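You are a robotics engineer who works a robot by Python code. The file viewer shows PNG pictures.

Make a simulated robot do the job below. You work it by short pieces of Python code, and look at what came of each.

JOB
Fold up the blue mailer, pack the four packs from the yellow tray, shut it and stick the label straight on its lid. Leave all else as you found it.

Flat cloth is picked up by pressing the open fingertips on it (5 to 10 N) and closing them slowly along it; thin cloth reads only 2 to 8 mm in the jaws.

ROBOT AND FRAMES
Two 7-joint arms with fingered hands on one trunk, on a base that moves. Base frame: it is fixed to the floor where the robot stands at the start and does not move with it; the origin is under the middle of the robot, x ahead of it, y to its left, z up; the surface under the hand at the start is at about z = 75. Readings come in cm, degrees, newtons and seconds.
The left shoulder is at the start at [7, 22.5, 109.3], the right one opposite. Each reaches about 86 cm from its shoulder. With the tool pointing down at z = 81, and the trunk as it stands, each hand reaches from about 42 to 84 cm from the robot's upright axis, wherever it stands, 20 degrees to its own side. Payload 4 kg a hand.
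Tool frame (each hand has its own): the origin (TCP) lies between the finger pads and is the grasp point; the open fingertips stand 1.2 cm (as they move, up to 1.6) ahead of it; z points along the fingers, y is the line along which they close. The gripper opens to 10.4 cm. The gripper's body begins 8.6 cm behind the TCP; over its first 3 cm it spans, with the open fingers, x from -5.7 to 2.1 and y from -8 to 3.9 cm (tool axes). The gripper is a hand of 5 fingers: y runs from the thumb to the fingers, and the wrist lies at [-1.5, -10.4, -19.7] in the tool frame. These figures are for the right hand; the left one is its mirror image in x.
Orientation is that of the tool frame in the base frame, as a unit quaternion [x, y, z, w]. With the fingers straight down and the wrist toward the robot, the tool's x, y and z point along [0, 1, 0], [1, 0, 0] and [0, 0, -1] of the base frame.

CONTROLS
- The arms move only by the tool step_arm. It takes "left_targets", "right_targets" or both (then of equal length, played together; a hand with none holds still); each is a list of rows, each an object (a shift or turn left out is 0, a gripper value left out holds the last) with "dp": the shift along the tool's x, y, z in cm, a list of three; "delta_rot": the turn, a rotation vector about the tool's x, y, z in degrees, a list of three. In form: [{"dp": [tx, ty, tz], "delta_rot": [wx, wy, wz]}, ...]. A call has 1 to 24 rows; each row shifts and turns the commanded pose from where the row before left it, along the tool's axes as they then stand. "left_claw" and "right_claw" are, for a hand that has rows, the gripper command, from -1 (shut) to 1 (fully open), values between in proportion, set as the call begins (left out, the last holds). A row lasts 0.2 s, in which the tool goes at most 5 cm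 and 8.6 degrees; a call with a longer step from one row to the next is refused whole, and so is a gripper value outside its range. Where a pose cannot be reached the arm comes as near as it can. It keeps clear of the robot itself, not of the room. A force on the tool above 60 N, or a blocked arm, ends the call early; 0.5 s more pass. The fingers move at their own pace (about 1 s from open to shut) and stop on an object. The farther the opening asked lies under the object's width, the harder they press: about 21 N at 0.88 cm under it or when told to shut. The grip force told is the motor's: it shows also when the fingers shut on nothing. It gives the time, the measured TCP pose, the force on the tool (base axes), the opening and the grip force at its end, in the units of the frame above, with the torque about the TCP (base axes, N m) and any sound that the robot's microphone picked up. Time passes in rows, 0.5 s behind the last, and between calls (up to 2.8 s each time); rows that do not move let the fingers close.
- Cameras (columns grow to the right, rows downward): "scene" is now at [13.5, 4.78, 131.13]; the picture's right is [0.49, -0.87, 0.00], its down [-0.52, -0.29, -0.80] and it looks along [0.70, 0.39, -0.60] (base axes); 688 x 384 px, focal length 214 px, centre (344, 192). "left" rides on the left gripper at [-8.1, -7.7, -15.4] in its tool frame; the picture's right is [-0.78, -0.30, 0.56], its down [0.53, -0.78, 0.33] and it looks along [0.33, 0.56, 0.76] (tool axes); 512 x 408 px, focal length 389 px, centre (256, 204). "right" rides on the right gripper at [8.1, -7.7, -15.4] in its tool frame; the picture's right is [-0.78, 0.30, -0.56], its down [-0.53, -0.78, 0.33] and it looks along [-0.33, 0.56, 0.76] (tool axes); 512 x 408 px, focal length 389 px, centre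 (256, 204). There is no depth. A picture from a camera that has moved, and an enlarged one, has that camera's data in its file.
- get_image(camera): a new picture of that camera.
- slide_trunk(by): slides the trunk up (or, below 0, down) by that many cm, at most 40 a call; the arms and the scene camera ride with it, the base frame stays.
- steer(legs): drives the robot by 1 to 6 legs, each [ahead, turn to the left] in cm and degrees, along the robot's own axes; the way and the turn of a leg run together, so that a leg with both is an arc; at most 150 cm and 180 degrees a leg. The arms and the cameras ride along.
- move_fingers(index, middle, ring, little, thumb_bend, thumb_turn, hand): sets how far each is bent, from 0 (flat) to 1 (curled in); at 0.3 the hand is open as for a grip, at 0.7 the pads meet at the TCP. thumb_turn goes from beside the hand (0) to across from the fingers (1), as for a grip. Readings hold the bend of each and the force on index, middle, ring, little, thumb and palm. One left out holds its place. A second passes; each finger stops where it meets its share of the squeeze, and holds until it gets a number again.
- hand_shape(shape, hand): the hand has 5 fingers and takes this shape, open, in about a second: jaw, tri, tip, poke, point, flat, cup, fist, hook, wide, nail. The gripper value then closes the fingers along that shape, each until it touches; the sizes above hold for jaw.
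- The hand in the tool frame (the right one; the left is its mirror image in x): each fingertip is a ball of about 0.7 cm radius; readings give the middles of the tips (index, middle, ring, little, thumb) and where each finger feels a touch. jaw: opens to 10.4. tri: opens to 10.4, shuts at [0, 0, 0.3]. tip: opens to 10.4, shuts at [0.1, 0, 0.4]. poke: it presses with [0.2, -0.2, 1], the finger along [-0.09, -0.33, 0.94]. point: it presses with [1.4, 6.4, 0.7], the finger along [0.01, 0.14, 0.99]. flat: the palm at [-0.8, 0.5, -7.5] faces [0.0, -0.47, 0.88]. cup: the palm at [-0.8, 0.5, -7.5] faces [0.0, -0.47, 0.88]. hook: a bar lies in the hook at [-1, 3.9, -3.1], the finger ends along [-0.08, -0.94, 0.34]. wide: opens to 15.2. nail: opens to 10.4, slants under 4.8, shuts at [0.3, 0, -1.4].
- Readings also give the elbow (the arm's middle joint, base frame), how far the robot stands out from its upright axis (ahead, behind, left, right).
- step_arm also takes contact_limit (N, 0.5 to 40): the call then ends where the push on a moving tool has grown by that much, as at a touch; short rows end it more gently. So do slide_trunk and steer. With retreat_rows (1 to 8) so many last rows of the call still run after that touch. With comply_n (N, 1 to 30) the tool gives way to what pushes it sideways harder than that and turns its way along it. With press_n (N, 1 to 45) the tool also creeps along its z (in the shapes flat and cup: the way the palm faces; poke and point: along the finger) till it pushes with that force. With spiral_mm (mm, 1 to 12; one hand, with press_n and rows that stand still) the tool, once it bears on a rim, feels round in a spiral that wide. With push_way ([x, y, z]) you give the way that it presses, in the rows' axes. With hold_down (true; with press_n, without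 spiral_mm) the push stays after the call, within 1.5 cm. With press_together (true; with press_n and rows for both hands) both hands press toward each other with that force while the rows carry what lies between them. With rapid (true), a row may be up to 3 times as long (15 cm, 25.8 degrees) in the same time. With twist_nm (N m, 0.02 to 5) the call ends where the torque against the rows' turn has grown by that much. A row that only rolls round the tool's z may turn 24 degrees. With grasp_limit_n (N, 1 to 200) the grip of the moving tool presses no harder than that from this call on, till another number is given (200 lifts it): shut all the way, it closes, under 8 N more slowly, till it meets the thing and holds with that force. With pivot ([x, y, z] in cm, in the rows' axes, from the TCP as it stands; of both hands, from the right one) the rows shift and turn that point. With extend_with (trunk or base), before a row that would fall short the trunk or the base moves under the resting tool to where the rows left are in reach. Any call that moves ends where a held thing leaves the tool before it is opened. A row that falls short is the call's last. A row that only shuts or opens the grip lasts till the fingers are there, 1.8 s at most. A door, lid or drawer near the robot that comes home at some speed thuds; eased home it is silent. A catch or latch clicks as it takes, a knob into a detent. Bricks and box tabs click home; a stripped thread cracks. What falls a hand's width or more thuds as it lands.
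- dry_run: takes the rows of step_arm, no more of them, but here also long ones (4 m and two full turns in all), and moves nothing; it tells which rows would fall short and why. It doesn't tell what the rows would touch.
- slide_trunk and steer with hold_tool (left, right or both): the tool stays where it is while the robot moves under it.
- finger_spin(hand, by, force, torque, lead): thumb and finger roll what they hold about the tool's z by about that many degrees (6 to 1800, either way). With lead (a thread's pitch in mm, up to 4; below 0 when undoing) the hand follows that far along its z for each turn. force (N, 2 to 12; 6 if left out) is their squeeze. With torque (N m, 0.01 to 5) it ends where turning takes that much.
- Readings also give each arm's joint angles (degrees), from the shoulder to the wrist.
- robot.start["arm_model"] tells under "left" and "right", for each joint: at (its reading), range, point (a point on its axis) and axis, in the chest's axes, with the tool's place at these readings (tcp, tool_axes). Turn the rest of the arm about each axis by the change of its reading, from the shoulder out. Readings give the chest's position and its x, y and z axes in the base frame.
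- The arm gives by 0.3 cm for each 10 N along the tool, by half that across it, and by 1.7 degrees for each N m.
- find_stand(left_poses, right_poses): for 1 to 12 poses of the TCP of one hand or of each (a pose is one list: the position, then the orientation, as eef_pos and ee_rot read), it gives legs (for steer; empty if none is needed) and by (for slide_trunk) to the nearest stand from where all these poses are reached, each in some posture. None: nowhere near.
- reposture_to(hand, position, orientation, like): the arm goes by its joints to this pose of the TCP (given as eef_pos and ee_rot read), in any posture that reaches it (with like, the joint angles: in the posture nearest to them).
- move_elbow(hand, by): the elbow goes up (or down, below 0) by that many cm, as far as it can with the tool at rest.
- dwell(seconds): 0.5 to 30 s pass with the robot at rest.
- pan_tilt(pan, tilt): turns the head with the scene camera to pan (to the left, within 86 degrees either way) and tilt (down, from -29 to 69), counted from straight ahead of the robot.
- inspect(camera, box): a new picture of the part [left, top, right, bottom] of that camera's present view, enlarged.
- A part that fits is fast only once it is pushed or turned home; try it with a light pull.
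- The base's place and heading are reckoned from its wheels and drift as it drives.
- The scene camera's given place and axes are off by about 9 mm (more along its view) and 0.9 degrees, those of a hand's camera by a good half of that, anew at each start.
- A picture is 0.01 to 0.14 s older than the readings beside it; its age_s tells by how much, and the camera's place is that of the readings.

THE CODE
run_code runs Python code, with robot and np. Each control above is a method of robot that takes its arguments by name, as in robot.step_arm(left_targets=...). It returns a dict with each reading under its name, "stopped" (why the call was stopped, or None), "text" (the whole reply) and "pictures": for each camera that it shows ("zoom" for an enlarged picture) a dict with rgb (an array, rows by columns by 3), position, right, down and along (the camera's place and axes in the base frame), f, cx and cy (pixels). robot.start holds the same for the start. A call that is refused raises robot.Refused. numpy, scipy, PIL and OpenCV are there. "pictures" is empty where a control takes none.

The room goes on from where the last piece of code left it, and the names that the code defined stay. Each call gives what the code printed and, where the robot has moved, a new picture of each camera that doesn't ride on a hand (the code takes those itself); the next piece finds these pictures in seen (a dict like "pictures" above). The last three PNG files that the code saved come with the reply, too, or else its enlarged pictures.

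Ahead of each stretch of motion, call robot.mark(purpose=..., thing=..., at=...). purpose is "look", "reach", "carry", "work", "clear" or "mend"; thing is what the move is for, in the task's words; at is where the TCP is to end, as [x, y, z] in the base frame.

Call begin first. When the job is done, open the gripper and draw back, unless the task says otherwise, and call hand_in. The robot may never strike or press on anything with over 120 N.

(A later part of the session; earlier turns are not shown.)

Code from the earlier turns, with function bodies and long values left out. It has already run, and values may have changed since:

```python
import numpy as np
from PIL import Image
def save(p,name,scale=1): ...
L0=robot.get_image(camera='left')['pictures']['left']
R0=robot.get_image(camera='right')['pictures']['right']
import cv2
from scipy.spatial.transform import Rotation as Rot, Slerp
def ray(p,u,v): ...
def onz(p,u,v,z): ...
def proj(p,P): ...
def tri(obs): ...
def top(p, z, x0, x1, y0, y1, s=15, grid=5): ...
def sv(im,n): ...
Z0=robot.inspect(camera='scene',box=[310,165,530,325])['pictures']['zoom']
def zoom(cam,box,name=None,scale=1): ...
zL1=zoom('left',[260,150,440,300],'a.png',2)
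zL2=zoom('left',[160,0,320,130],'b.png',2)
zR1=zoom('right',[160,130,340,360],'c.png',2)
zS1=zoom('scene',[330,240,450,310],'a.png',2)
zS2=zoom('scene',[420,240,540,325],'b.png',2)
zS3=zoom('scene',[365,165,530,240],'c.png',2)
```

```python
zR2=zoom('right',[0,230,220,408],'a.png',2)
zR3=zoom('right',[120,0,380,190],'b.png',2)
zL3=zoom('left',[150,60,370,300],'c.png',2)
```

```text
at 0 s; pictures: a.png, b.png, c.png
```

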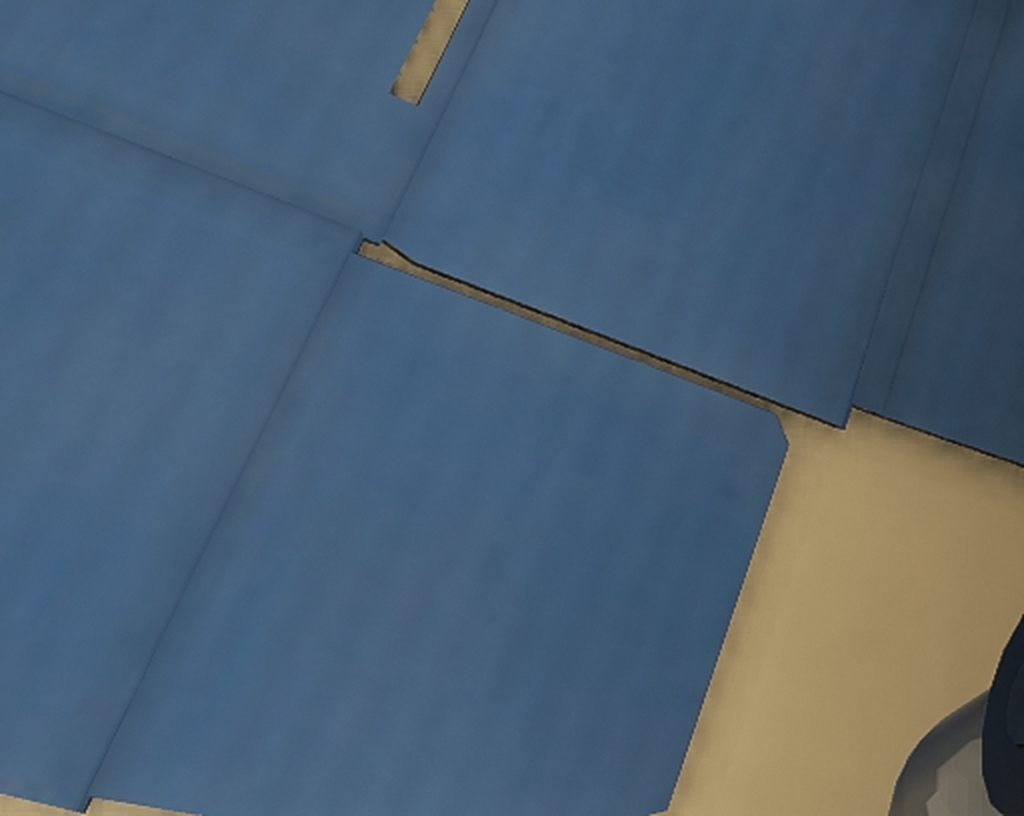

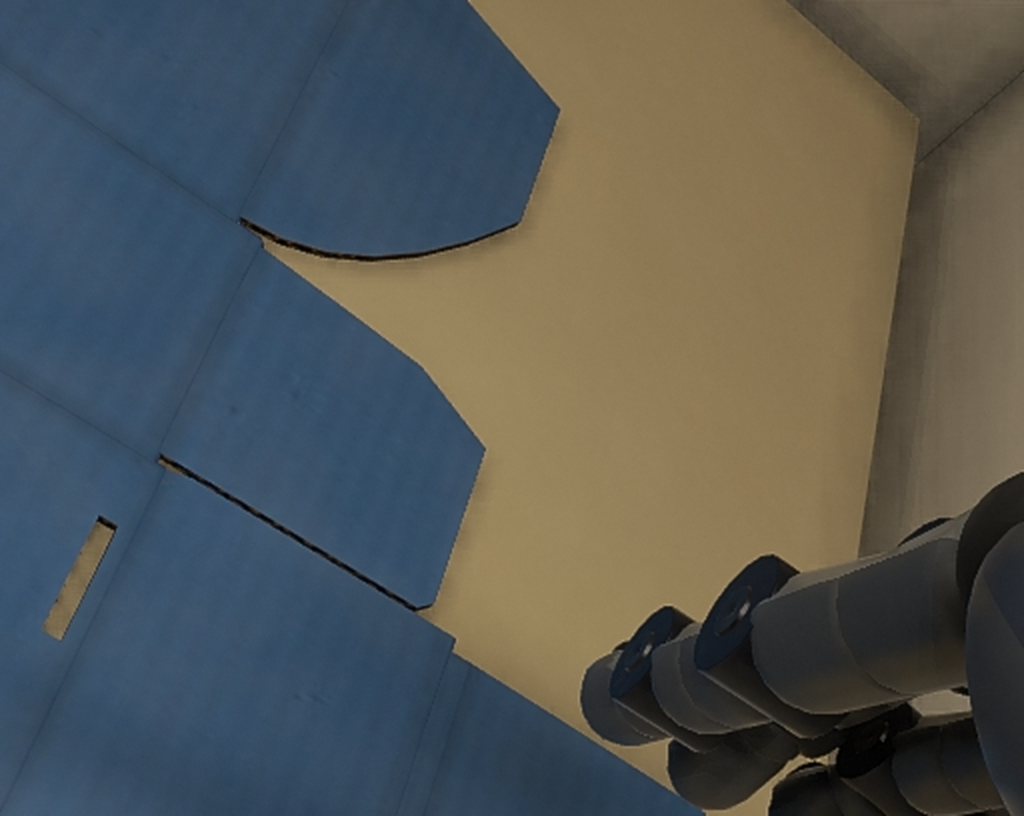

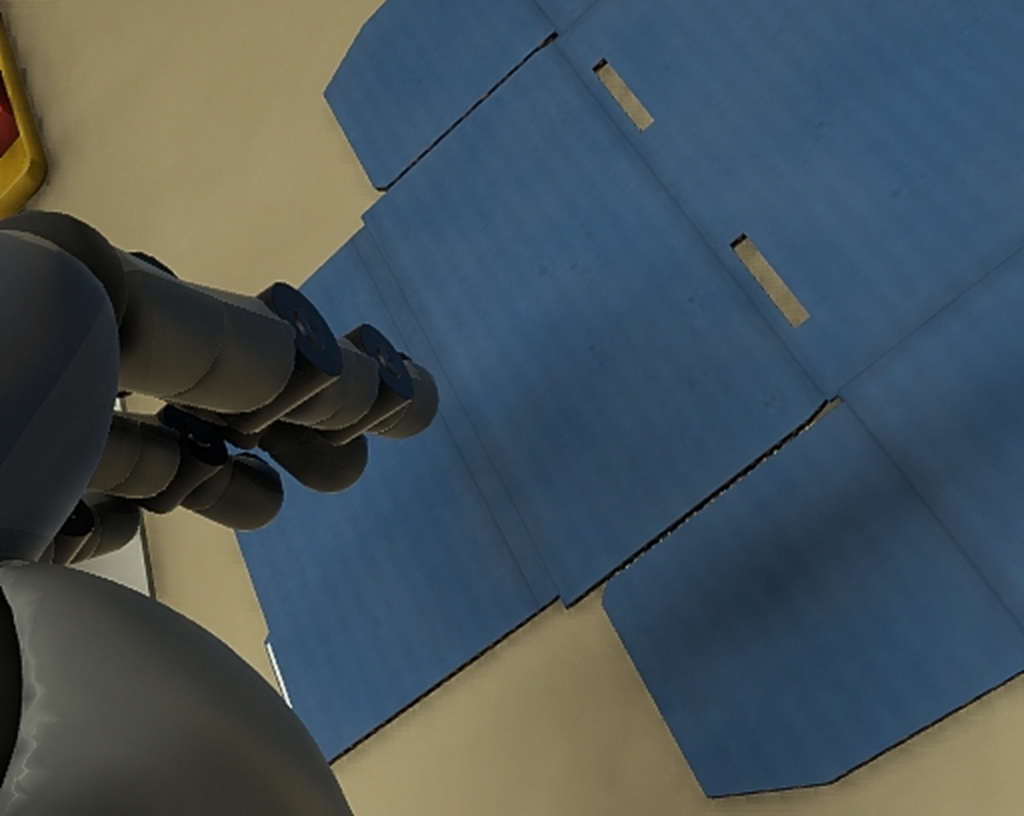

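```python
from scipy.optimize import least_squares
def corr(p,c):
    q=dict(p);R=np.stack([p['right'],p['down'],p['along']],1).astype(float)
    U,_,Vt=np.linalg.svd(R);R=U@Vt
    q['position']=np.array(p['position'],float)+R@c[:3]
    R2=R@Rot.from_rotvec(np.radians(c[3:6])).as_matrix()
    q['right'],q['down'],q['along']=R2.T
    return q
P={'zS1':(zS1,'scene'),'zS2':(zS2,'scene'),'zS3':(zS3,'scene'),'zL1':(zL1,'left'),'zL2':(zL2,'left'),'zL3':(zL3,'left'),'zR1':(zR1,'right'),'zR2':(zR2,'right'),'zR3':(zR3,'right')}
obs={
'fwTL':[('zL1',882,575),('zS1',316,367)],
'earLa':[('zL1',531,761),('zS1',150,283)],
'earLb':[('zL1',337,785),('zS1',87,216)],
'sideLf':[('zL1',111,479),('zS1',148,42)],
'slotLn_a':[('zL1',474,36),('zS1',446,81)],
'slotLn_b':[('zL1',499,17),('zS1',462,84)],
'slotLf_a':[('zL2',877,619),('zS3',90,607)],
'slotLf_b':[('zL2',900,601),('zS3',101,610)],
'slotLf_c':[('zL2',808,484),('zS3',121,555)],
'bearL':[('zL2',289,550),('zS3',7,393)],
'dustLa':[('zL2',136,159),('zS3',115,239)],
'dustLb':[('zL2',211,283),('zS3',85,299)],
'dustLc':[('zL2',575,178),('zS3',186,410)],
'fwTR':[('zR2',85,811),('zS2',391,624)],
'earRb':[('zR2',668,810),('zS2',691,677)],
'sideRf':[('zR2',845,428),('zS2',711,486),('zR1',280,684)],
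'sideRb':[('zR1',461,116),('zS2',680,70),('zR3',455,639)],
'innRb':[('zR1',686,270),('zS2',962,169)],
'slotRn_a':[('zR2',390,94),('zS2',388,312)],
'slotRn_b':[('zR2',418,105),('zS2',404,314)],
'slotRf_a':[('zR1',90,105),('zS2',401,107),('zR3',43,629)],
'slotRf_b':[('zR1',107,115),('zS2',415,109),('zR3',61,640)],
'slotRf_c':[('zR1',156,12),('zS2',419,38),('zR3',117,524)],
'bearR':[('zR3',485,449),('zS3',920,641)],
'dustRb':[('zR3',521,221),('zS3',880,499)],
'dustRc':[('zR3',241,216),('zS3',704,551)],
'tableFR':[('zR3',919,120),('zS3',1186,321)],
}
names=list(obs)
cams=['scene','left','right']
X0=np.array([tri([(P[k][0],u/2,v/2) for k,u,v in obs[n]])[0] for n in names])
def res(x,zs=75.2):
    C={c:x[6*i:6*i+6] for i,c in enumerate(cams)};X=x[18:].reshape(-1,3);r=[]
    Q={k:corr(p,C[c]) for k,(p,c) in P.items()}
    for n,Xi in zip(names,X):
        for k,u,v in obs[n]: r+=list((proj(Q[k],Xi)-[u/2,v/2])/0.6)
        if n.startswith('slot'): r.append((Xi[2]-zs)/0.02)
    r+=list(C['scene']/[.45,.45,.7,.52,.52,.52])+list(C['left']/[.27,.27,.4,.3,.3,.3])+list(C['right']/[.27,.27,.4,.3,.3,.3])
    return np.array(r)
s=least_squares(res,np.r_[np.zeros(18),X0.ravel()])
print(s.cost);CAL={c:s.x[6*i:6*i+6] for i,c in enumerate(cams)}
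np.set_printoptions(precision=2,suppress=True,linewidth=160)
print(CAL)
XB=dict(zip(names,s.x[18:].reshape(-1,3)))
for n,x0 in zip(names,X0): print(n,XB[n],x0)
```

```text
19.267993571093058
{'scene': array([ 0.14,  0.38, -1.52, -0.69,  0.01,  0.06]), 'left': array([ 0.19,  0.03, -0.35,  0.08,  0.16,  0.07]), 'right': array([-0.28, -0.41,  0.54,  0.03, -0.08,  0.2 ])}
fwTL [44.22 17.89 75.44] [42.87 17.74 80.58]
earLa [44.27 22.96 75.41] [42.62 21.88 81.2 ]
earLb [45.29 25.61 75.33] [43.42 24.06 81.25]
sideLf [51.43 27.13 75.23] [45.69 23.49 85.65]
slotLn_a [54.56 18.8  75.2 ] [50.72 18.25 81.77]
slotLn_b [54.61 18.33 75.2 ] [50.95 17.91 81.56]
slotLf_a [63.15 19.62 75.2 ] [63.23 20.14 76.13]
slotLf_b [63.16 19.18 75.2 ] [63.43 19.73 75.97]
slotLf_c [66.53 19.51 75.2 ] [67.69 20.31 75.11]
bearL [73.3  28.24 75.89] [81.4  31.58 70.32]
dustLa [87.75 28.48 75.81] [94.05 30.77 72.75]
dustLb [82.29 27.92 75.63] [88.82 30.36 72.05]
dustLc [76.79 20.36 75.42] [80.31 21.59 73.65]
fwTR [46.8  -6.62 75.18] [46.41 -5.75 78.34]
earRb [ 49.29 -13.99  75.26] [ 48.47 -12.27  79.23]
sideRf [ 55.52 -14.24  75.26] [ 53.69 -12.44  80.15]
sideRb [ 71.48 -12.52  75.68] [62.85 -9.36 85.71]
innRb [ 72.19 -21.31  75.06] [ 64.23 -16.19  84.24]
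slotRn_a [56.9  -5.02 75.2 ] [55.61 -4.25 78.56]
slotRn_b [56.96 -5.47 75.2 ] [55.53 -4.63 78.9 ]
slotRf_a [65.48 -4.19 75.2 ] [63.61 -3.81 78.24]
slotRf_b [65.52 -4.63 75.2 ] [63.28 -4.18 78.78]
slotRf_c [68.87 -4.28 75.2 ] [66.64 -3.88 78.4 ]
bearR [ 76.7  -10.86  76.46] [61.26 -6.61 91.15]
dustRb [89.   -9.47 73.43] [138.22 -16.61  37.3 ]
dustRc [79.51 -2.62 75.01] [83.99 -2.26 71.84]
tableFR [109.34 -21.83  74.74] [109.2  -21.13  75.57]
at 0 s; pictures: none, as the robot has not moved
```

```python
import os
print(os.cpu_count())
r=robot.dry_run(left_targets=[{'dp':[-10,15,0],'delta_rot':[-20,0,0]}],right_targets=[{'dp':[10,-10,5],'delta_rot':[-20,0,0]}])
print(r)
r=robot.dry_run(right_targets=[{'dp':[0,45,5]}])
print(r)
print([m for m in dir(robot) if not m.startswith('_')])
za=zoom('scene',[200,110,380,260],'a.png',2)
zb=zoom('scene',[430,120,688,384],'b.png',2)
zc=zoom('left',[0,30,140,200],'c.png',2)
```

```text
2
{'stopped': None, 'text': 'every row is in reach\nleft fingertips at the last pose, as now bent (base frame): [[64.0, 13.5, 88.8], [64.2, 15.2, 88.7], [64.1, 16.9, 89.1], [63.2, 18.4, 90.8], [53.0, 14.1, 84.9]]\nright fingertips at the last pose, as now bent (base frame): [[50.1, -1.2, 86.4], [50.2, -2.9, 86.4], [50.1, -4.6, 86.8], [49.3, -6.1, 88.5], [39.1, -1.8, 82.5]]', 'every row is in reach': '', 'left fingertips at the last pose, as now bent (base frame)': [[64.0, 13.5, 88.8], [64.2, 15.2, 88.7], [64.1, 16.9, 89.1], [63.2, 18.4, 90.8], [53.0, 14.1, 84.9]], 'right fingertips at the last pose, as now bent (base frame)': [[50.1, -1.2, 86.4], [50.2, -2.9, 86.4], [50.1, -4.6, 86.8], [49.3, -6.1, 88.5], [39.1, -1.8, 82.5]], 'pictures': {}}
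{'stopped': None, 'text': 'right hand would fall short: row 1 (row 1: the arm is stretched; short by 18.9 cm and 0.0 degrees; no clear posture reaches the last pose from here; it does with the base 30.0 cm ahead and 0.0 to the left; with extend_with the robot looks for a place from which the rows are in reach)\nright fingertips at the last pose, as now bent (base frame): [[105.3, -11.2, 84.4], [105.4, -12.9, 84.3], [105.4, -14.6, 84.7], [105.2, -16.1, 86.6], [93.6, -11.8, 84.5]]', 'right hand would fall short': 'row 1 (row 1: the arm is stretched; short by 18.9 cm and 0.0 degrees; no clear posture reaches the last pose from here; it does with the base 30.0 cm ahead and 0.0 to the left; with extend_with the robot looks for a place from which the rows are in reach)', 'right fingertips at the last pose, as now bent (base frame)': [[105.3, -11.2, 84.4], [105.4, -12.9, 84.3], [105.4, -14.6, 84.7], [105.2, -16.1, 86.6], [93.6, -11.8, 84.5]], 'pictures': {}}
['Refused', 'start']
at 0 s; pictures: scene, a.png, b.png, c.png
```

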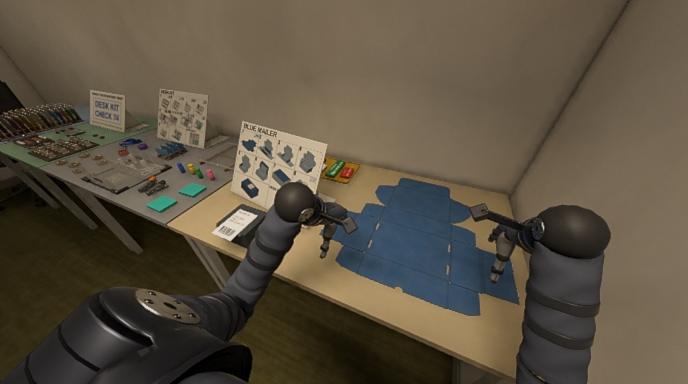

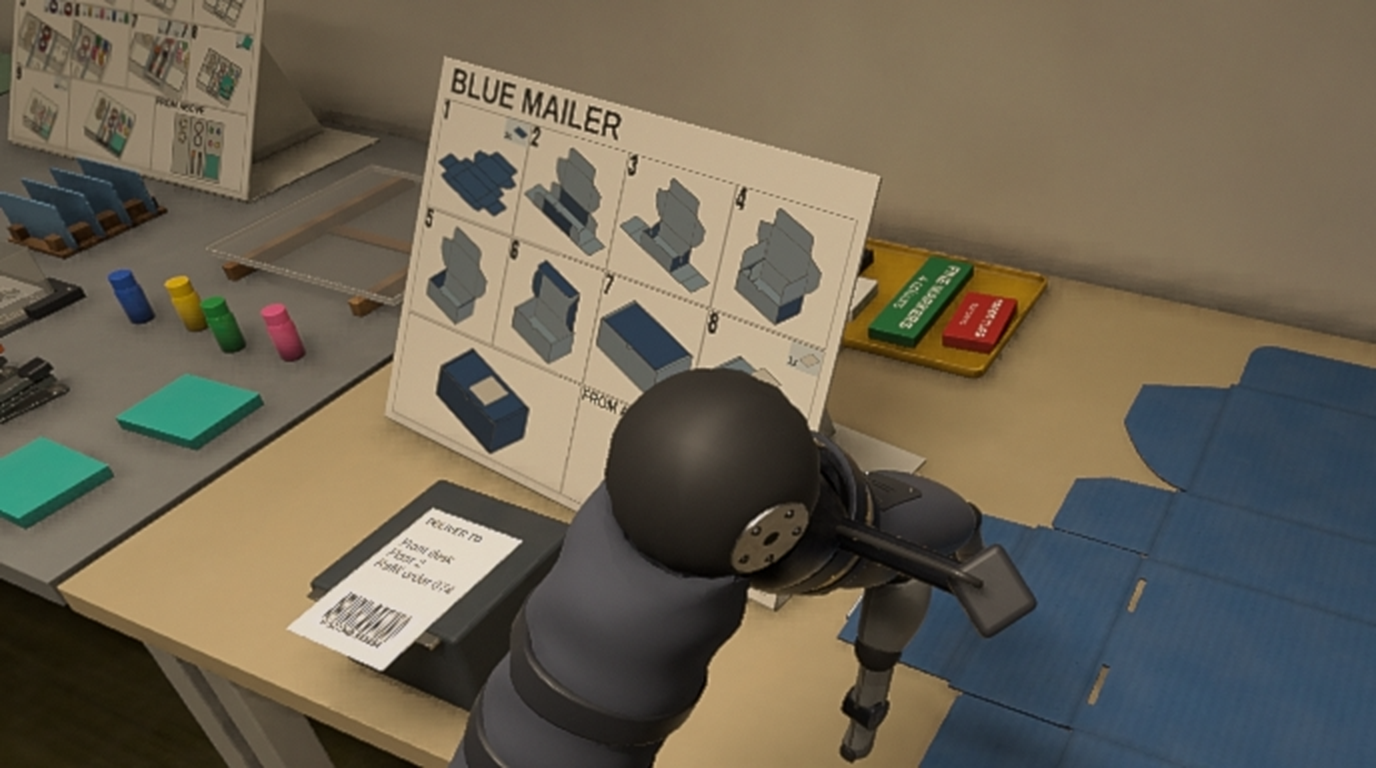

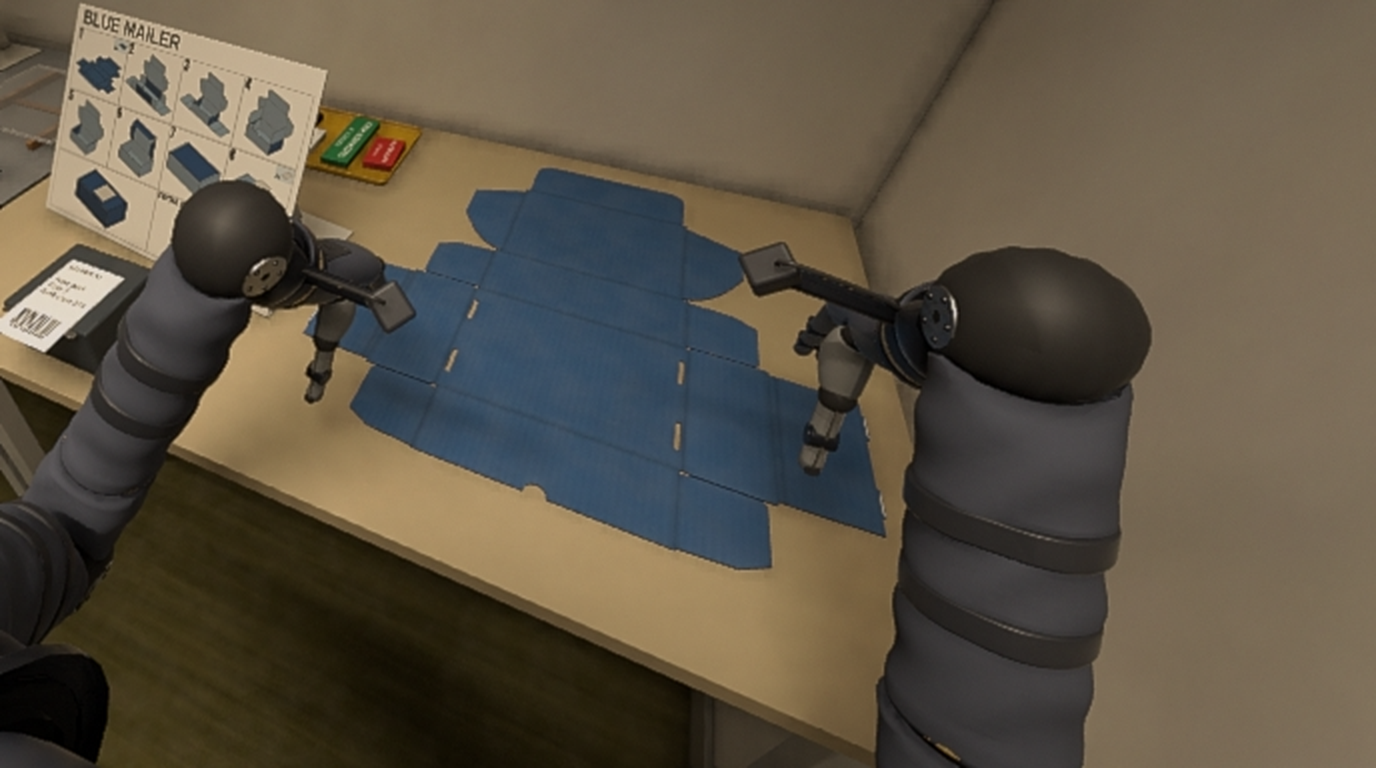

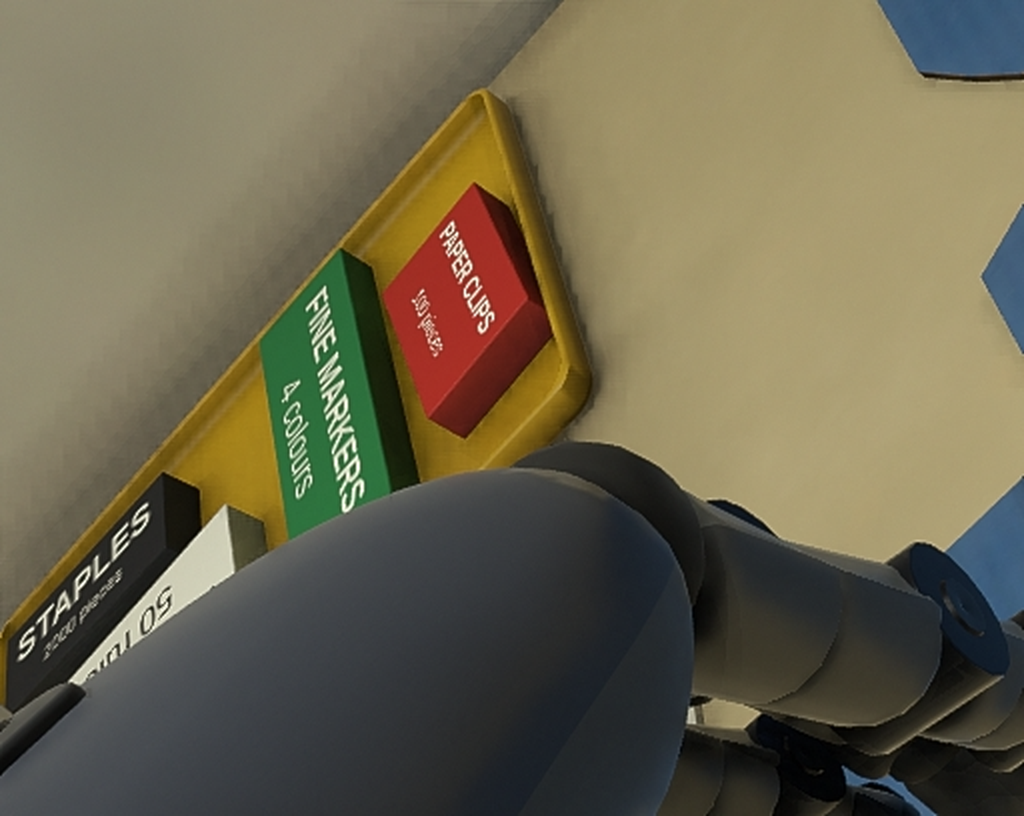

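```python
def C(p,cam): return corr(p,CAL[cam])
A=C(za,'scene');Bq=C(zb,'scene')
print('table FL',onz(A,58/2,587/2,75),' front pts',onz(Bq,180/2,443/2,75),onz(Bq,870/2,752/2,75),'far right',onz(Bq,852/2,216/2,75), 'right edge',onz(Bq,914/2,440/2,75))
print('card BL',onz(A,386/2,415/2,75),'BR',onz(A,775/2,610/2,75),'foot',onz(A,925/2,460/2,75))
print('tray',onz(A,1048/2,274/2,76),onz(A,980/2,374/2,76))
# room corner: vertical line
def vline(p,pts):
    # plane through camera containing the line
    o,d1=ray(p,*pts[0]);_,d2=ray(p,*pts[1]);n=np.cross(d1,d2);return o,n/np.linalg.norm(n)
o1,n1=vline(Bq,[(860/2,222/2),(995/2,0)])
o2,n2=vline(C(zR3,'right'),[(920/2,165/2),(1024/2,72/2)])
print(n1,n2)
print(np.linalg.solve(np.array([n1[:2],n2[:2]]),[n1@o1-n1[2]*80,n2@o2-n2[2]*80]))
for xw in (110,111,112,113,114): print(xw,(n1@o1-n1[2]*80-n1[0]*xw)/n1[1],(n2@o2-n2[2]*80-n2[0]*xw)/n2[1])
sv(top(C(za,'scene'),75,25,115,10,100,s=11),'a.png')
sv(top(C(zb,'scene'),75.15,30,115,-35,50,s=12),'b.png')
```

```text
table FL [28.26 86.67 75.  ]  front pts [33.47 38.36 75.  ] [ 39.2  -20.66  75.  ] far right [109.59 -21.98  75.  ] right edge [ 69.93 -25.98  75.  ]
card BL [53.07 83.57 75.  ] BR [51.37 40.97 75.  ] foot [70.42 40.27 75.  ]
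tray [100.68  43.91  76.  ] [81.97 41.5  76.  ]
[-0.27 -0.96 -0.  ] [-0.3  -0.95  0.01]
[107.62 -22.7 ]
110 -23.362217909486965 -23.44521621742624
111 -23.642040066823682 -23.759898884147727
112 -23.9218622241604 -24.074581550869215
113 -24.201684381497113 -24.389264217590704
114 -24.481506538833834 -24.703946884312195
at 0 s; pictures: a.png, b.png
```

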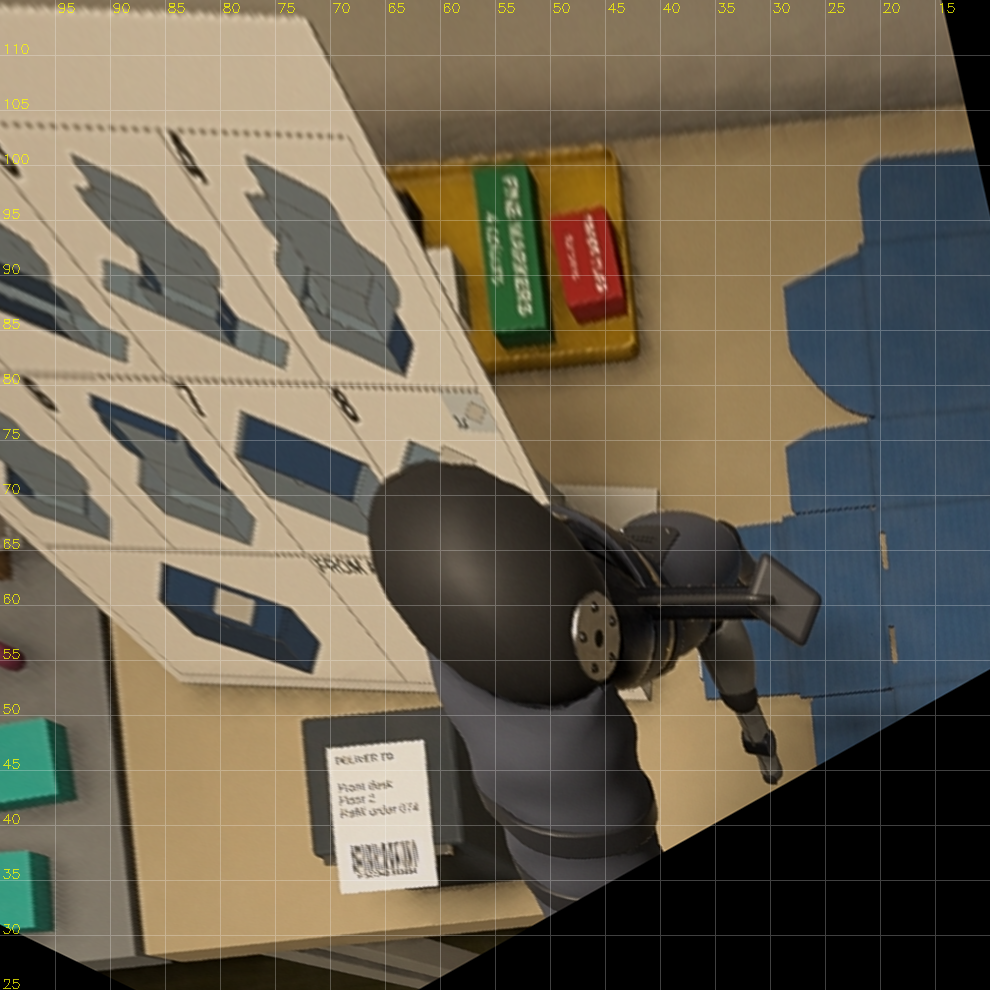

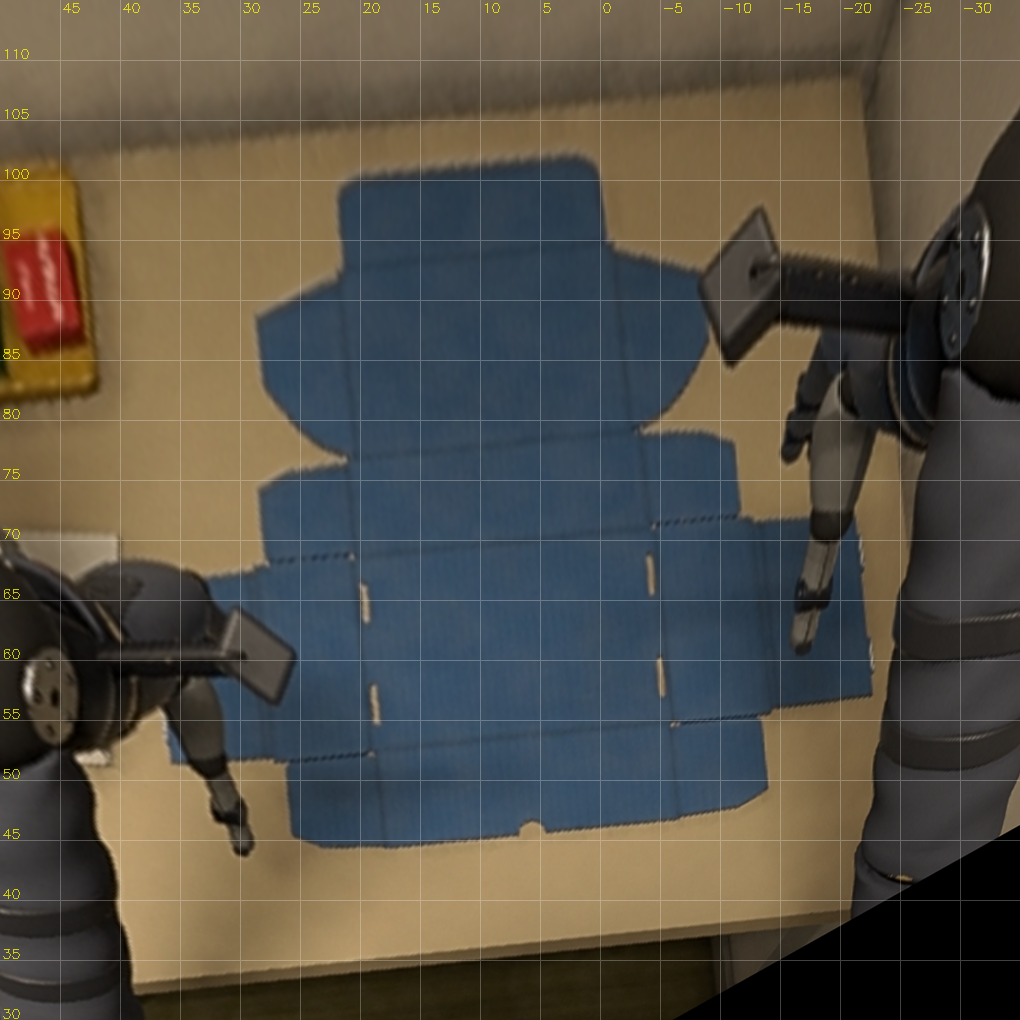

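```python
lib=r'''
import numpy as np, cv2
from scipy.spatial.transform import Rotation as Rot, Slerp
from scipy.interpolate import PchipInterpolator, CubicSpline
AM=robot.start['arm_model']
if 'ST' not in globals(): ST=dict(robot.start)
LOG=globals().get('LOG',[])
def upd(r):
    for k,v in r.items():
        if k not in('pictures',): ST[k]=v
    LOG.append({k:v for k,v in r.items() if k!='pictures'})
    return r
def pose(h): return np.array(ST[h+'_eef_pos'],float),Rot.from_quat(ST[h+'_ee_rot'])
def chest(): return np.array(ST['chest position'],float),np.array(ST['chest axes'],float).T
def rv(a,t):
    a=np.asarray(a,float);K=np.array([[0,-a[2],a[1]],[a[2],0,-a[0]],[-a[1],a[0],0]]);return np.eye(3)+np.sin(t)*K+(1-np.cos(t))*K@K
_A={h:dict(at=np.array(AM[h]['at']),pt=np.array(AM[h]['point']),ax=np.array(AM[h]['axis'])/np.linalg.norm(AM[h]['axis'],axis=1)[:,None],tcp=np.array(AM[h]['tcp']),R=np.array(AM[h]['tool_axes']).T,rng=np.array(AM[h]['range'])) for h in('left','right')}
def fk(h,q,ch=None):
    m=_A[h];c,Rc=ch or chest();R=Rc.copy();t=c.copy();pts=[];axs=[]
    for i in range(7):
        p=R@m['pt'][i]+t;a=R@m['ax'][i];pts.append(p);axs.append(a)
        Ri=rv(a,np.radians(q[i]-m['at'][i]));R=Ri@R;t=Ri@(t-p)+p
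    return R@m['tcp']+t,R@m['R'],np.array(pts),np.array(axs)
def ik(h,p,R,q0,ch=None,it=40,elb=None):
    q=np.array(q0,float);m=_A[h];Rm=R.as_matrix()
    for k in range(it):
        t,Rt,pts,axs=fk(h,q,ch)
        e=np.r_[p-t,20*Rot.from_matrix(Rm@Rt.T).as_rotvec()]
        J=np.vstack([np.cross(axs,t-pts).T,20*axs.T])
        lo,hi=m['rng'].T;d=np.minimum(q-lo,hi-q)
        g=np.where(d<15,(15-d)/15*np.sign((lo+hi)/2-q),0)*0.03
        if elb is not None:
            Je=np.cross(axs,pts[3]-pts).T;Je[:,3:]=0;g=g+Je.T@(elb-pts[3])*3e-4
        Ji=J.T@np.linalg.inv(J@J.T+0.3*np.eye(6))
        dq=Ji@e+((np.eye(7)-Ji@J)@g if k<it-8 else 0)
        dq*=min(1,0.3/(np.abs(dq).max()+1e-9))
        q=np.clip(q+np.degrees(dq),lo,hi)
    t,Rt,pts,axs=fk(h,q,ch)
    return q,np.linalg.norm(p-t),np.degrees(Rot.from_matrix(Rm@Rt.T).magnitude()),pts
R0=Rot.from_matrix(np.array([[0,1,0],[1,0,0],[0,0,-1.]]).T)
BOX=globals().get('BOX',dict(c=np.array([61.7,7.35,75.0]),yaw=5.6))
def RB(): return Rot.from_euler('z',BOX['yaw'],degrees=True)
def W(u,v=None,w=None):
    p=np.array(u,float) if v is None else np.array([u,v,w],float)
    return BOX['c']+RB().apply(p)
def Bx(p): return RB().inv().apply(np.asarray(p,float)-BOX['c'])
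def ori(yaw=0,pitch=0,roll=0,box=True):
    # from fingers-down: roll about tool y (+: wrist leans to the right of the heading), pitch (+: fingers swing forward), yaw (+: left)
    r=Rot.from_euler('z',yaw,degrees=True)*Rot.from_euler('y',-pitch,degrees=True)*Rot.from_euler('x',roll,degrees=True)*R0
    return RB()*r if box else r
def at(pw,R,off): return (np.asarray(pw,float)-R.apply(off),R)
def rows(h,poses,start=None):
    p,R=start or pose(h);out=[]
    for p2,R2 in poses:
        out.append({'dp':[round(float(x),4) for x in R.inv().apply(p2-p)],'delta_rot':[round(float(x),4) for x in np.degrees((R.inv()*R2).as_rotvec())]});p,R=p2,R2
    return out
def path(start,wps,step=3.0,rstep=7.0,n=None,ease=True):
    # smooth path through waypoints
    ps=[start]+list(wps);P=np.array([p for p,_ in ps]);Rs=Rot.concatenate([r for _,r in ps])
    d=[max(np.linalg.norm(P[i+1]-P[i])/step,np.degrees((Rs[i].inv()*Rs[i+1]).magnitude())/rstep,1e-3) for i in range(len(ps)-1)]
    s=np.r_[0,np.cumsum(d)];f=PchipInterpolator(s,P) if len(ps)>2 else (lambda x:P[0]+(P[1]-P[0])*x/s[-1]);sl=Slerp(s,Rs)
    if n is None: n=int(np.ceil(s[-1]))+(2 if ease else 0)
    w=np.ones(n)
    if ease and n>=4: w[0]=w[-1]=0.35;w[1]=w[-2]=0.75
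    t=np.minimum(np.cumsum(w)/w.sum()*s[-1],s[-1])
    return [(np.array(f(x)),sl(x)) for x in t]
def tips(h):
    p,R=pose(h);return p+R.apply(np.array(ST[h+'_fingertips']))
def rep(r,hs=('left','right')):
    known=('_eef_pos','_ee_rot','_ft_force','_moment','_gripper_width','_finger_force','_shape','_bend','_finger forces','_fingertips','_joint angles','_elbow')
    ex=[l for l in r['text'].split('\n') if not any(l.startswith(h+k) for h in('left','right') for k in known) and not l.startswith(('trunk travel','robot x','stands out','chest','head pan'))]
    print(' | '.join(ex), '| STOP:' if r['stopped'] else '', r['stopped'] or '')
    for h in hs:
        print(' ',h,'box',Bx(ST[h+'_eef_pos']),'F',RB().inv().apply(ST[h+'_ft_force']).round(1),'M',ST[h+'_moment'],'w',ST[h+'_gripper_width'],'ff',ST[h+'_finger forces'],'elb',ST[h+'_elbow'],'q',ST[h+'_joint angles'])
def mv(L=None,R=None,lc=None,rc=None,quiet=False,**kw):
    n=max(len(L or []),len(R or []))
    if L and len(L)<n: L=list(L)+[L[-1]]*(n-len(L))
    if R and len(R)<n: R=list(R)+[R[-1]]*(n-len(R))
    rl=rows('left',L) if L else None;rr=rows('right',R) if R else None
    k=int(np.ceil(n/24));sz=int(np.ceil(n/k))
    for i in range(0,n,sz):
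        a=dict(kw)
        if rl: a['left_targets']=rl[i:i+sz]
        if rr: a['right_targets']=rr[i:i+sz]
        if i==0 and lc is not None: a['left_claw']=float(lc)
        if i==0 and rc is not None: a['right_claw']=float(rc)
        r=upd(robot.step_arm(**a))
        if not quiet or r['stopped']: rep(r,[h for h,x in(('left',L),('right',R)) if x])
        if r['stopped']: break
    return r
def dry(L=None,R=None):
    n=max(len(L or []),len(R or []))
    if L and len(L)<n: L=list(L)+[L[-1]]*(n-len(L))
    if R and len(R)<n: R=list(R)+[R[-1]]*(n-len(R))
    idx=np.unique(np.linspace(0,n-1,min(n,24)).round().astype(int));a={}
    if L: a['left_targets']=rows('left',[L[i] for i in idx])
    if R: a['right_targets']=rows('right',[R[i] for i in idx])
    t=robot.dry_run(**a)['text'];t=' | '.join(l for l in t.split('\n') if 'fingertips at' not in l);print('dry:',t);return 'every row is in reach' in t
def claw(w): return float(np.clip(w/10.4*2-1,-1,1))
def mark(p,t,a): robot.mark(purpose=p,thing=t,at=[round(float(x),1) for x in a])
def pic(cam,name=None,scale=2):
    p=corr(robot.get_image(camera=cam)['pictures'][cam],CAL[cam])
    if name: save(p,name,scale)
    return p
def zm(cam,box,name=None,scale=2):
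    raw=zoom(cam,box,name,scale);p=corr(raw,CAL[cam]);p['raw']=raw;p['cam']=cam;return p
'''
open('lib.py','w').write(lib);exec(lib)
for h in('left','right'):
    t,Rt,pts,_=fk(h,ST[h+'_joint angles']);print(t,ST[h+'_eef_pos'],pts[3],ST[h+'_elbow'],np.linalg.norm(pts[3]-pts[1]),np.linalg.norm(pts[5]-pts[3]))
print(ori(0,20,0,False).as_matrix(),ori(0,0,20,False).as_matrix())
for n in names: print(n,Bx(onz(corr(P[obs[n][0][0]][0],CAL[P[obs[n][0][0]][1]]),obs[n][0][1]/2,obs[n][0][2]/2,75.2)),Bx(onz(corr(P[obs[n][1][0]][0],CAL[P[obs[n][1][0]][1]]),obs[n][1][1]/2,obs[n][1][2]/2,75.2)))
```

```text
[43.48 24.11 87.11] [43.52, 24.04, 87.04] [18.48 36.33 81.54] [18.15, 36.17, 81.59] 33.06586638363781 31.067568355389536
[ 54.55 -11.84  89.79] [54.54, -11.82, 89.6] [ 28.19 -21.13  83.96] [28.06, -21.1, 84.4] 33.06918078741919 31.073410280914235
[[ 0.    0.94  0.34]
 [ 1.    0.    0.  ]
 [ 0.    0.34 -0.94]] [[ 0.    1.    0.  ]
 [ 0.94  0.    0.34]
 [ 0.34  0.   -0.94]]
fwTL [-16.29  12.21   0.2 ] [-16.23  12.25   0.2 ]
earLa [-15.75  17.28   0.2 ] [-15.7  17.3   0.2]
earLb [-14.5   19.83   0.2 ] [-14.47  19.79   0.2 ]
sideLf [-8.27 20.69  0.2 ] [-8.25 20.74  0.2 ]
slotLn_a [-5.98 12.09  0.2 ] [-6.03 12.08  0.2 ]
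slotLn_b [-5.99 11.63  0.2 ] [-5.94 11.61  0.2 ]
slotLf_a [ 2.65 12.07  0.2 ] [ 2.57 12.06  0.2 ]
slotLf_b [ 2.61 11.63  0.2 ] [ 2.59 11.58  0.2 ]
slotLf_c [ 5.99 11.62  0.2 ] [ 6.04 11.71  0.2 ]
bearL [14.58 19.9   0.2 ] [14.34 19.83  0.2 ]
dustLa [29.18 18.66  0.2 ] [28.82 18.67  0.2 ]
dustLb [23.26 18.59  0.2 ] [23.04 18.58  0.2 ]
dustLc [16.62 11.47  0.2 ] [16.6  11.56  0.2 ]
fwTR [-16.2  -12.45   0.2 ] [-16.21 -12.43   0.2 ]
earRb [-14.43 -20.05   0.2 ] [-14.39 -20.04   0.2 ]
sideRf [ -8.26 -20.9    0.2 ] [ -8.21 -20.9    0.2 ]
sideRb [  8.15 -20.93   0.2 ] [  8.28 -20.91   0.2 ]
innRb [  7.53 -29.44   0.2 ] [  7.52 -29.48   0.2 ]
slotRn_a [ -5.98 -11.84   0.2 ] [ -6.04 -11.84   0.2 ]
slotRn_b [ -5.97 -12.29   0.2 ] [ -5.91 -12.32   0.2 ]
slotRf_a [  2.66 -11.86   0.2 ] [  2.56 -11.84   0.2 ]
slotRf_b [  2.64 -12.31   0.2 ] [  2.67 -12.3    0.2 ]
slotRf_c [  5.98 -12.27   0.2 ] [  6.06 -12.3    0.2 ]
bearR [ 14.42 -20.05   0.2 ] [ 14.58 -20.06   0.2 ]
dustRb [ 23.24 -18.85   0.2 ] [ 23.22 -18.76   0.2 ]
dustRc [ 16.56 -11.64   0.2 ] [ 16.53 -11.62   0.2 ]
tableFR [ 43.65 -33.31   0.2 ] [ 43.8  -33.41   0.2 ]
at 0 s; pictures: none, as the robot has not moved
```

```python
BOX['c']=W(0,-0.11,0)
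TAB=dict(c=BOX['c'].copy(),R=RB())
def Tb(p): return TAB['R'].inv().apply(np.asarray(p,float)-TAB['c'])
def sim(h,poses,dz=0,q0=None,dx=0,show=True):
    c,Rc=chest();ch=(c+[dx,0,dz],Rc);q=np.array(q0 if q0 is not None else ST[h+'_joint angles'],float);out=[]
    for p,R in poses:
        q,e,er,pts=ik(h,p,R,q,ch,it=20);out.append((q,e,er,pts))
    if show: print(h,'dz',dz,'maxerr %.1f %.1f'%(max(o[1] for o in out),max(o[2] for o in out)),'q',q.round(0),'elbowT',Tb(pts[3]).round(0),'wristT',Tb(pts[5]).round(0),'elbow v range',np.array([Tb(o[3][3])[1] for o in out]).min().round(0),np.array([Tb(o[3][3])[1] for o in out]).max().round(0))
    return out
for dz in (0,8,16):
    def st(h): p,R=pose(h);return (p+[0,0,dz],R)
    for yaw in (60,90):
        sim('right',path(st('right'),[(W(0,-5,1.2),ori(yaw))]),dz)
        sim('right',path(st('right'),[(W(0,-5,1.2),ori(yaw)),(W(-12,-5,1.2),ori(yaw,0,-20))]),dz)
    sim('left',path(st('left'),[(W(-15,9,1.2),ori(0,25))]),dz)
    sim('left',path(st('left'),[(W(-15,9,1.2),ori(0,25)),(W(17,15,0.5),ori(0,-10))]),dz)
    sim('left',path(st('left'),[(W(-15,9,1.2),ori(0,25)),(W(-19,19,0.5),ori(-20,25))]),dz)
```

```text
right dz 0 maxerr 0.0 0.0 q [ 45.  -4. -23.  66.  38. -81. -40.] elbowT [-33. -24.  13.] wristT [ -4. -15.  21.] elbow v range -25.0 -24.0
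right dz 0 maxerr 0.0 0.0 q [ 23.   5. -35. 109.  19. -83. -29.] elbowT [-43. -27.   4.] wristT [-22. -11.  20.] elbow v range -27.0 -24.0
right dz 0 maxerr 0.0 0.0 q [ 57.  -6. -24.  43.  52. -88. -73.] elbowT [-29. -23.  18.] wristT [  2. -15.  21.] elbow v range -27.0 -23.0
right dz 0 maxerr 0.0 0.0 q [ 26.   6. -29. 102.  43. -87. -61.] elbowT [-42. -28.   6.] wristT [-17. -15.  20.] elbow v range -28.0 -23.0
left dz 0 maxerr 0.0 0.0 q [ -5.  20. -31. 132. -27. -70.  43.] elbowT [-53.  31.   3.] wristT [-33.  11.  15.] elbow v range 31.0 34.0
left dz 0 maxerr 0.3 0.2 q [ 77.   3. -19.   4.  17. -54.   5.] elbowT [-20.  18.  29.] wristT [10. 16. 22.] elbow v range 18.0 34.0
left dz 0 maxerr 0.0 0.0 q [-27.  57. -10. 136.  -3. -36.  52.] elbowT [-57.  49.  17.] wristT [-35.  27.  14.] elbow v range 32.0 49.0
right dz 8 maxerr 0.0 0.0 q [ 42.  -4. -25.  56.  39. -70. -46.] elbowT [-34. -23.  19.] wristT [ -4. -15.  21.] elbow v range -26.0 -23.0
right dz 8 maxerr 0.0 0.0 q [ 17.   7. -37. 101.  17. -69. -32.] elbowT [-47. -28.  11.] wristT [-22. -11.  20.] elbow v range -28.0 -24.0
right dz 8 maxerr 0.0 0.0 q [ 58.  -8. -24.  26.  53. -77. -84.] elbowT [-28. -22.  26.] wristT [  2. -15.  21.] elbow v range -27.0 -22.0
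right dz 8 maxerr 0.0 0.0 q [ 21.   7. -31.  94.  43. -75. -68.] elbowT [-44. -29.  12.] wristT [-17. -15.  20.] elbow v range -29.0 -22.0
left dz 8 maxerr 0.0 0.0 q [-12.  16. -28. 120. -34. -54.  49.] elbowT [-57.  29.  11.] wristT [-33.  11.  15.] elbow v range 29.0 35.0
left dz 8 maxerr 2.6 1.4 q [ 63.   5. -25.  19.  19. -54.  10.] elbowT [-23.  20.  29.] wristT [ 7. 16. 22.] elbow v range 18.0 34.0
left dz 8 maxerr 0.0 0.0 q [-25.  50. -18. 123. -16. -27.  56.] elbowT [-58.  46.  22.] wristT [-35.  27.  14.] elbow v range 30.0 46.0
right dz 16 maxerr 0.0 0.0 q [ 43.  -6. -25.  39.  44. -57. -56.] elbowT [-33. -22.  28.] wristT [ -4. -15.  21.] elbow v range -26.0 -22.0
right dz 16 maxerr 0.0 0.0 q [ 14.   6. -38.  90.  16. -55. -35.] elbowT [-48. -28.  19.] wristT [-22. -11.  20.] elbow v range -28.0 -23.0
right dz 16 maxerr 2.1 1.1 q [ 60. -12. -26.   6.  58. -65. -97.] elbowT [-28. -19.  36.] wristT [ -1. -15.  22.] elbow v range -27.0 -19.0
right dz 16 maxerr 2.6 1.4 q [ 19.   8. -34.  82.  45. -63. -76.] elbowT [-45. -29.  20.] wristT [-17. -15.  20.] elbow v range -29.0 -21.0
left dz 16 maxerr 0.0 0.0 q [-16.   9. -23. 105. -44. -38.  54.] elbowT [-60.  26.  18.] wristT [-33.  11.  15.] elbow v range 26.0 35.0
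left dz 16 maxerr 5.1 2.9 q [ 63.   2. -35.   4.  26. -39.  10.] elbowT [-23.  17.  37.] wristT [ 5. 15. 23.] elbow v range 17.0 34.0
left dz 16 maxerr 0.0 0.0 q [-23.  40. -20. 108. -28. -16.  60.] elbowT [-59.  42.  26.] wristT [-35.  27.  14.] elbow v range 27.0 42.0
at 0 s; pictures: none, as the robot has not moved
```

```python
Lp=path(pose('left'),[(W(-17.5,10,4.5),ori(0,20))],n=16)
Rp=path(pose('right'),[(W(0,-3,5),ori(80))],n=16)
sim('left',Lp);sim('right',Rp)
if dry(Lp,Rp):
    mark('reach','front wall of the mailer',Lp[-1][0])
    r=upd(robot.hand_shape(shape='nail',hand='left'));print(ST['left_fingertips'],ST['left_bend'])
    r=mv(Lp[:9],Rp[:9],lc=claw(3.6),rc=claw(9))
    print(Tb(ST['right_elbow']),ST['stands out'])
    L1=pic('left');R1=pic('right')
    if Tb(ST['right_elbow'])[1]>-26.5:
        r=mv(Lp[9:],Rp[9:])
    print(Tb(ST['right_elbow']),ST['stands out'],ST['left_fingertips'],ST['left_bend'],ST['right_fingertips'])
    L2=pic('left','a.png');R2=pic('right','b.png');S2=zm('scene',[320,160,540,330],'c.png')
```

```text
left dz 0 maxerr 0.0 0.0 q [  2.  27. -35. 140. -18. -85.  46.] elbowT [-49.  34.   4.] wristT [-34.  12.  19.] elbow v range 34.0 37.0
right dz 0 maxerr 0.0 0.0 q [ 55.  -7. -23.  54.  48. -88. -57.] elbowT [-29. -22.  17.] wristT [ -0. -14.  25.] elbow v range -26.0 -22.0
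dry: every row is in reach
[[-0.01, 5.76, 0.29], [0.87, -0.42, -4.18], [2.52, -0.85, -5.0], [3.67, -0.85, -5.6], [-0.03, -5.89, 0.18]] [0.31, 0.9, 0.92, 0.92, 0.3, 0.97]
clock: 3.3 | left joints allow a turn about the tool's z of: [250.0, -10.0] | right joints allow a turn about the tool's z of: [40.0, -190.0] | the right forearm leant on something, up to 60 N | hardest press of base, trunk or arm so far: 44 N | stops so far: 1 | stopped in row 6 (right hand): the arm was blocked; the commanded pose is now the measured one | STOP: stopped in row 6 (right hand): the arm was blocked; the commanded pose is now the measured one
  left box [-16.72  16.76  10.42] F [-0.2  0.5  0.2] M [-0.01, -0.02, -0.02] w 2.13 ff [0.0, 0.0, 0.1, 0.1, 0.0, 0.1] elb [15.88, 37.15, 81.15] q [13.7, 27.0, -10.1, 141.5, 18.2, -107.2, 28.7]
  right box [ -7.06 -14.53  12.48] F [ 0.1 -0.2  0.6] M [0.0, 0.0, -0.02] w 8.95 ff [0.0, 0.0, 0.1, 0.1, 0.1, 0.1] elb [28.77, -24.86, 84.73] q [38.5, 4.9, -21.8, 107.8, 16.8, -104.0, 11.7]
[-35.92 -28.73   9.73] [63.8, 27.0, 44.1, 30.8]
[-35.92 -28.73   9.73] [63.8, 27.0, 44.1, 30.8] [[-0.38, 1.62, -1.61], [0.91, -0.22, -5.81], [2.54, -0.55, -6.31], [3.58, -0.66, -7.02], [-0.17, -1.61, -1.64]] [0.73, 1.0, 1.0, 1.0, 0.5, 1.0] [[0.61, 5.19, 0.44], [-1.16, 5.2, 0.48], [-2.68, 5.16, -0.05], [-4.29, 5.39, -1.73], [0.02, -5.34, 0.33]]
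at 4 s; hardest press of base, trunk or arm so far: 44 N; pictures: scene, a.png, b.png, c.png
```

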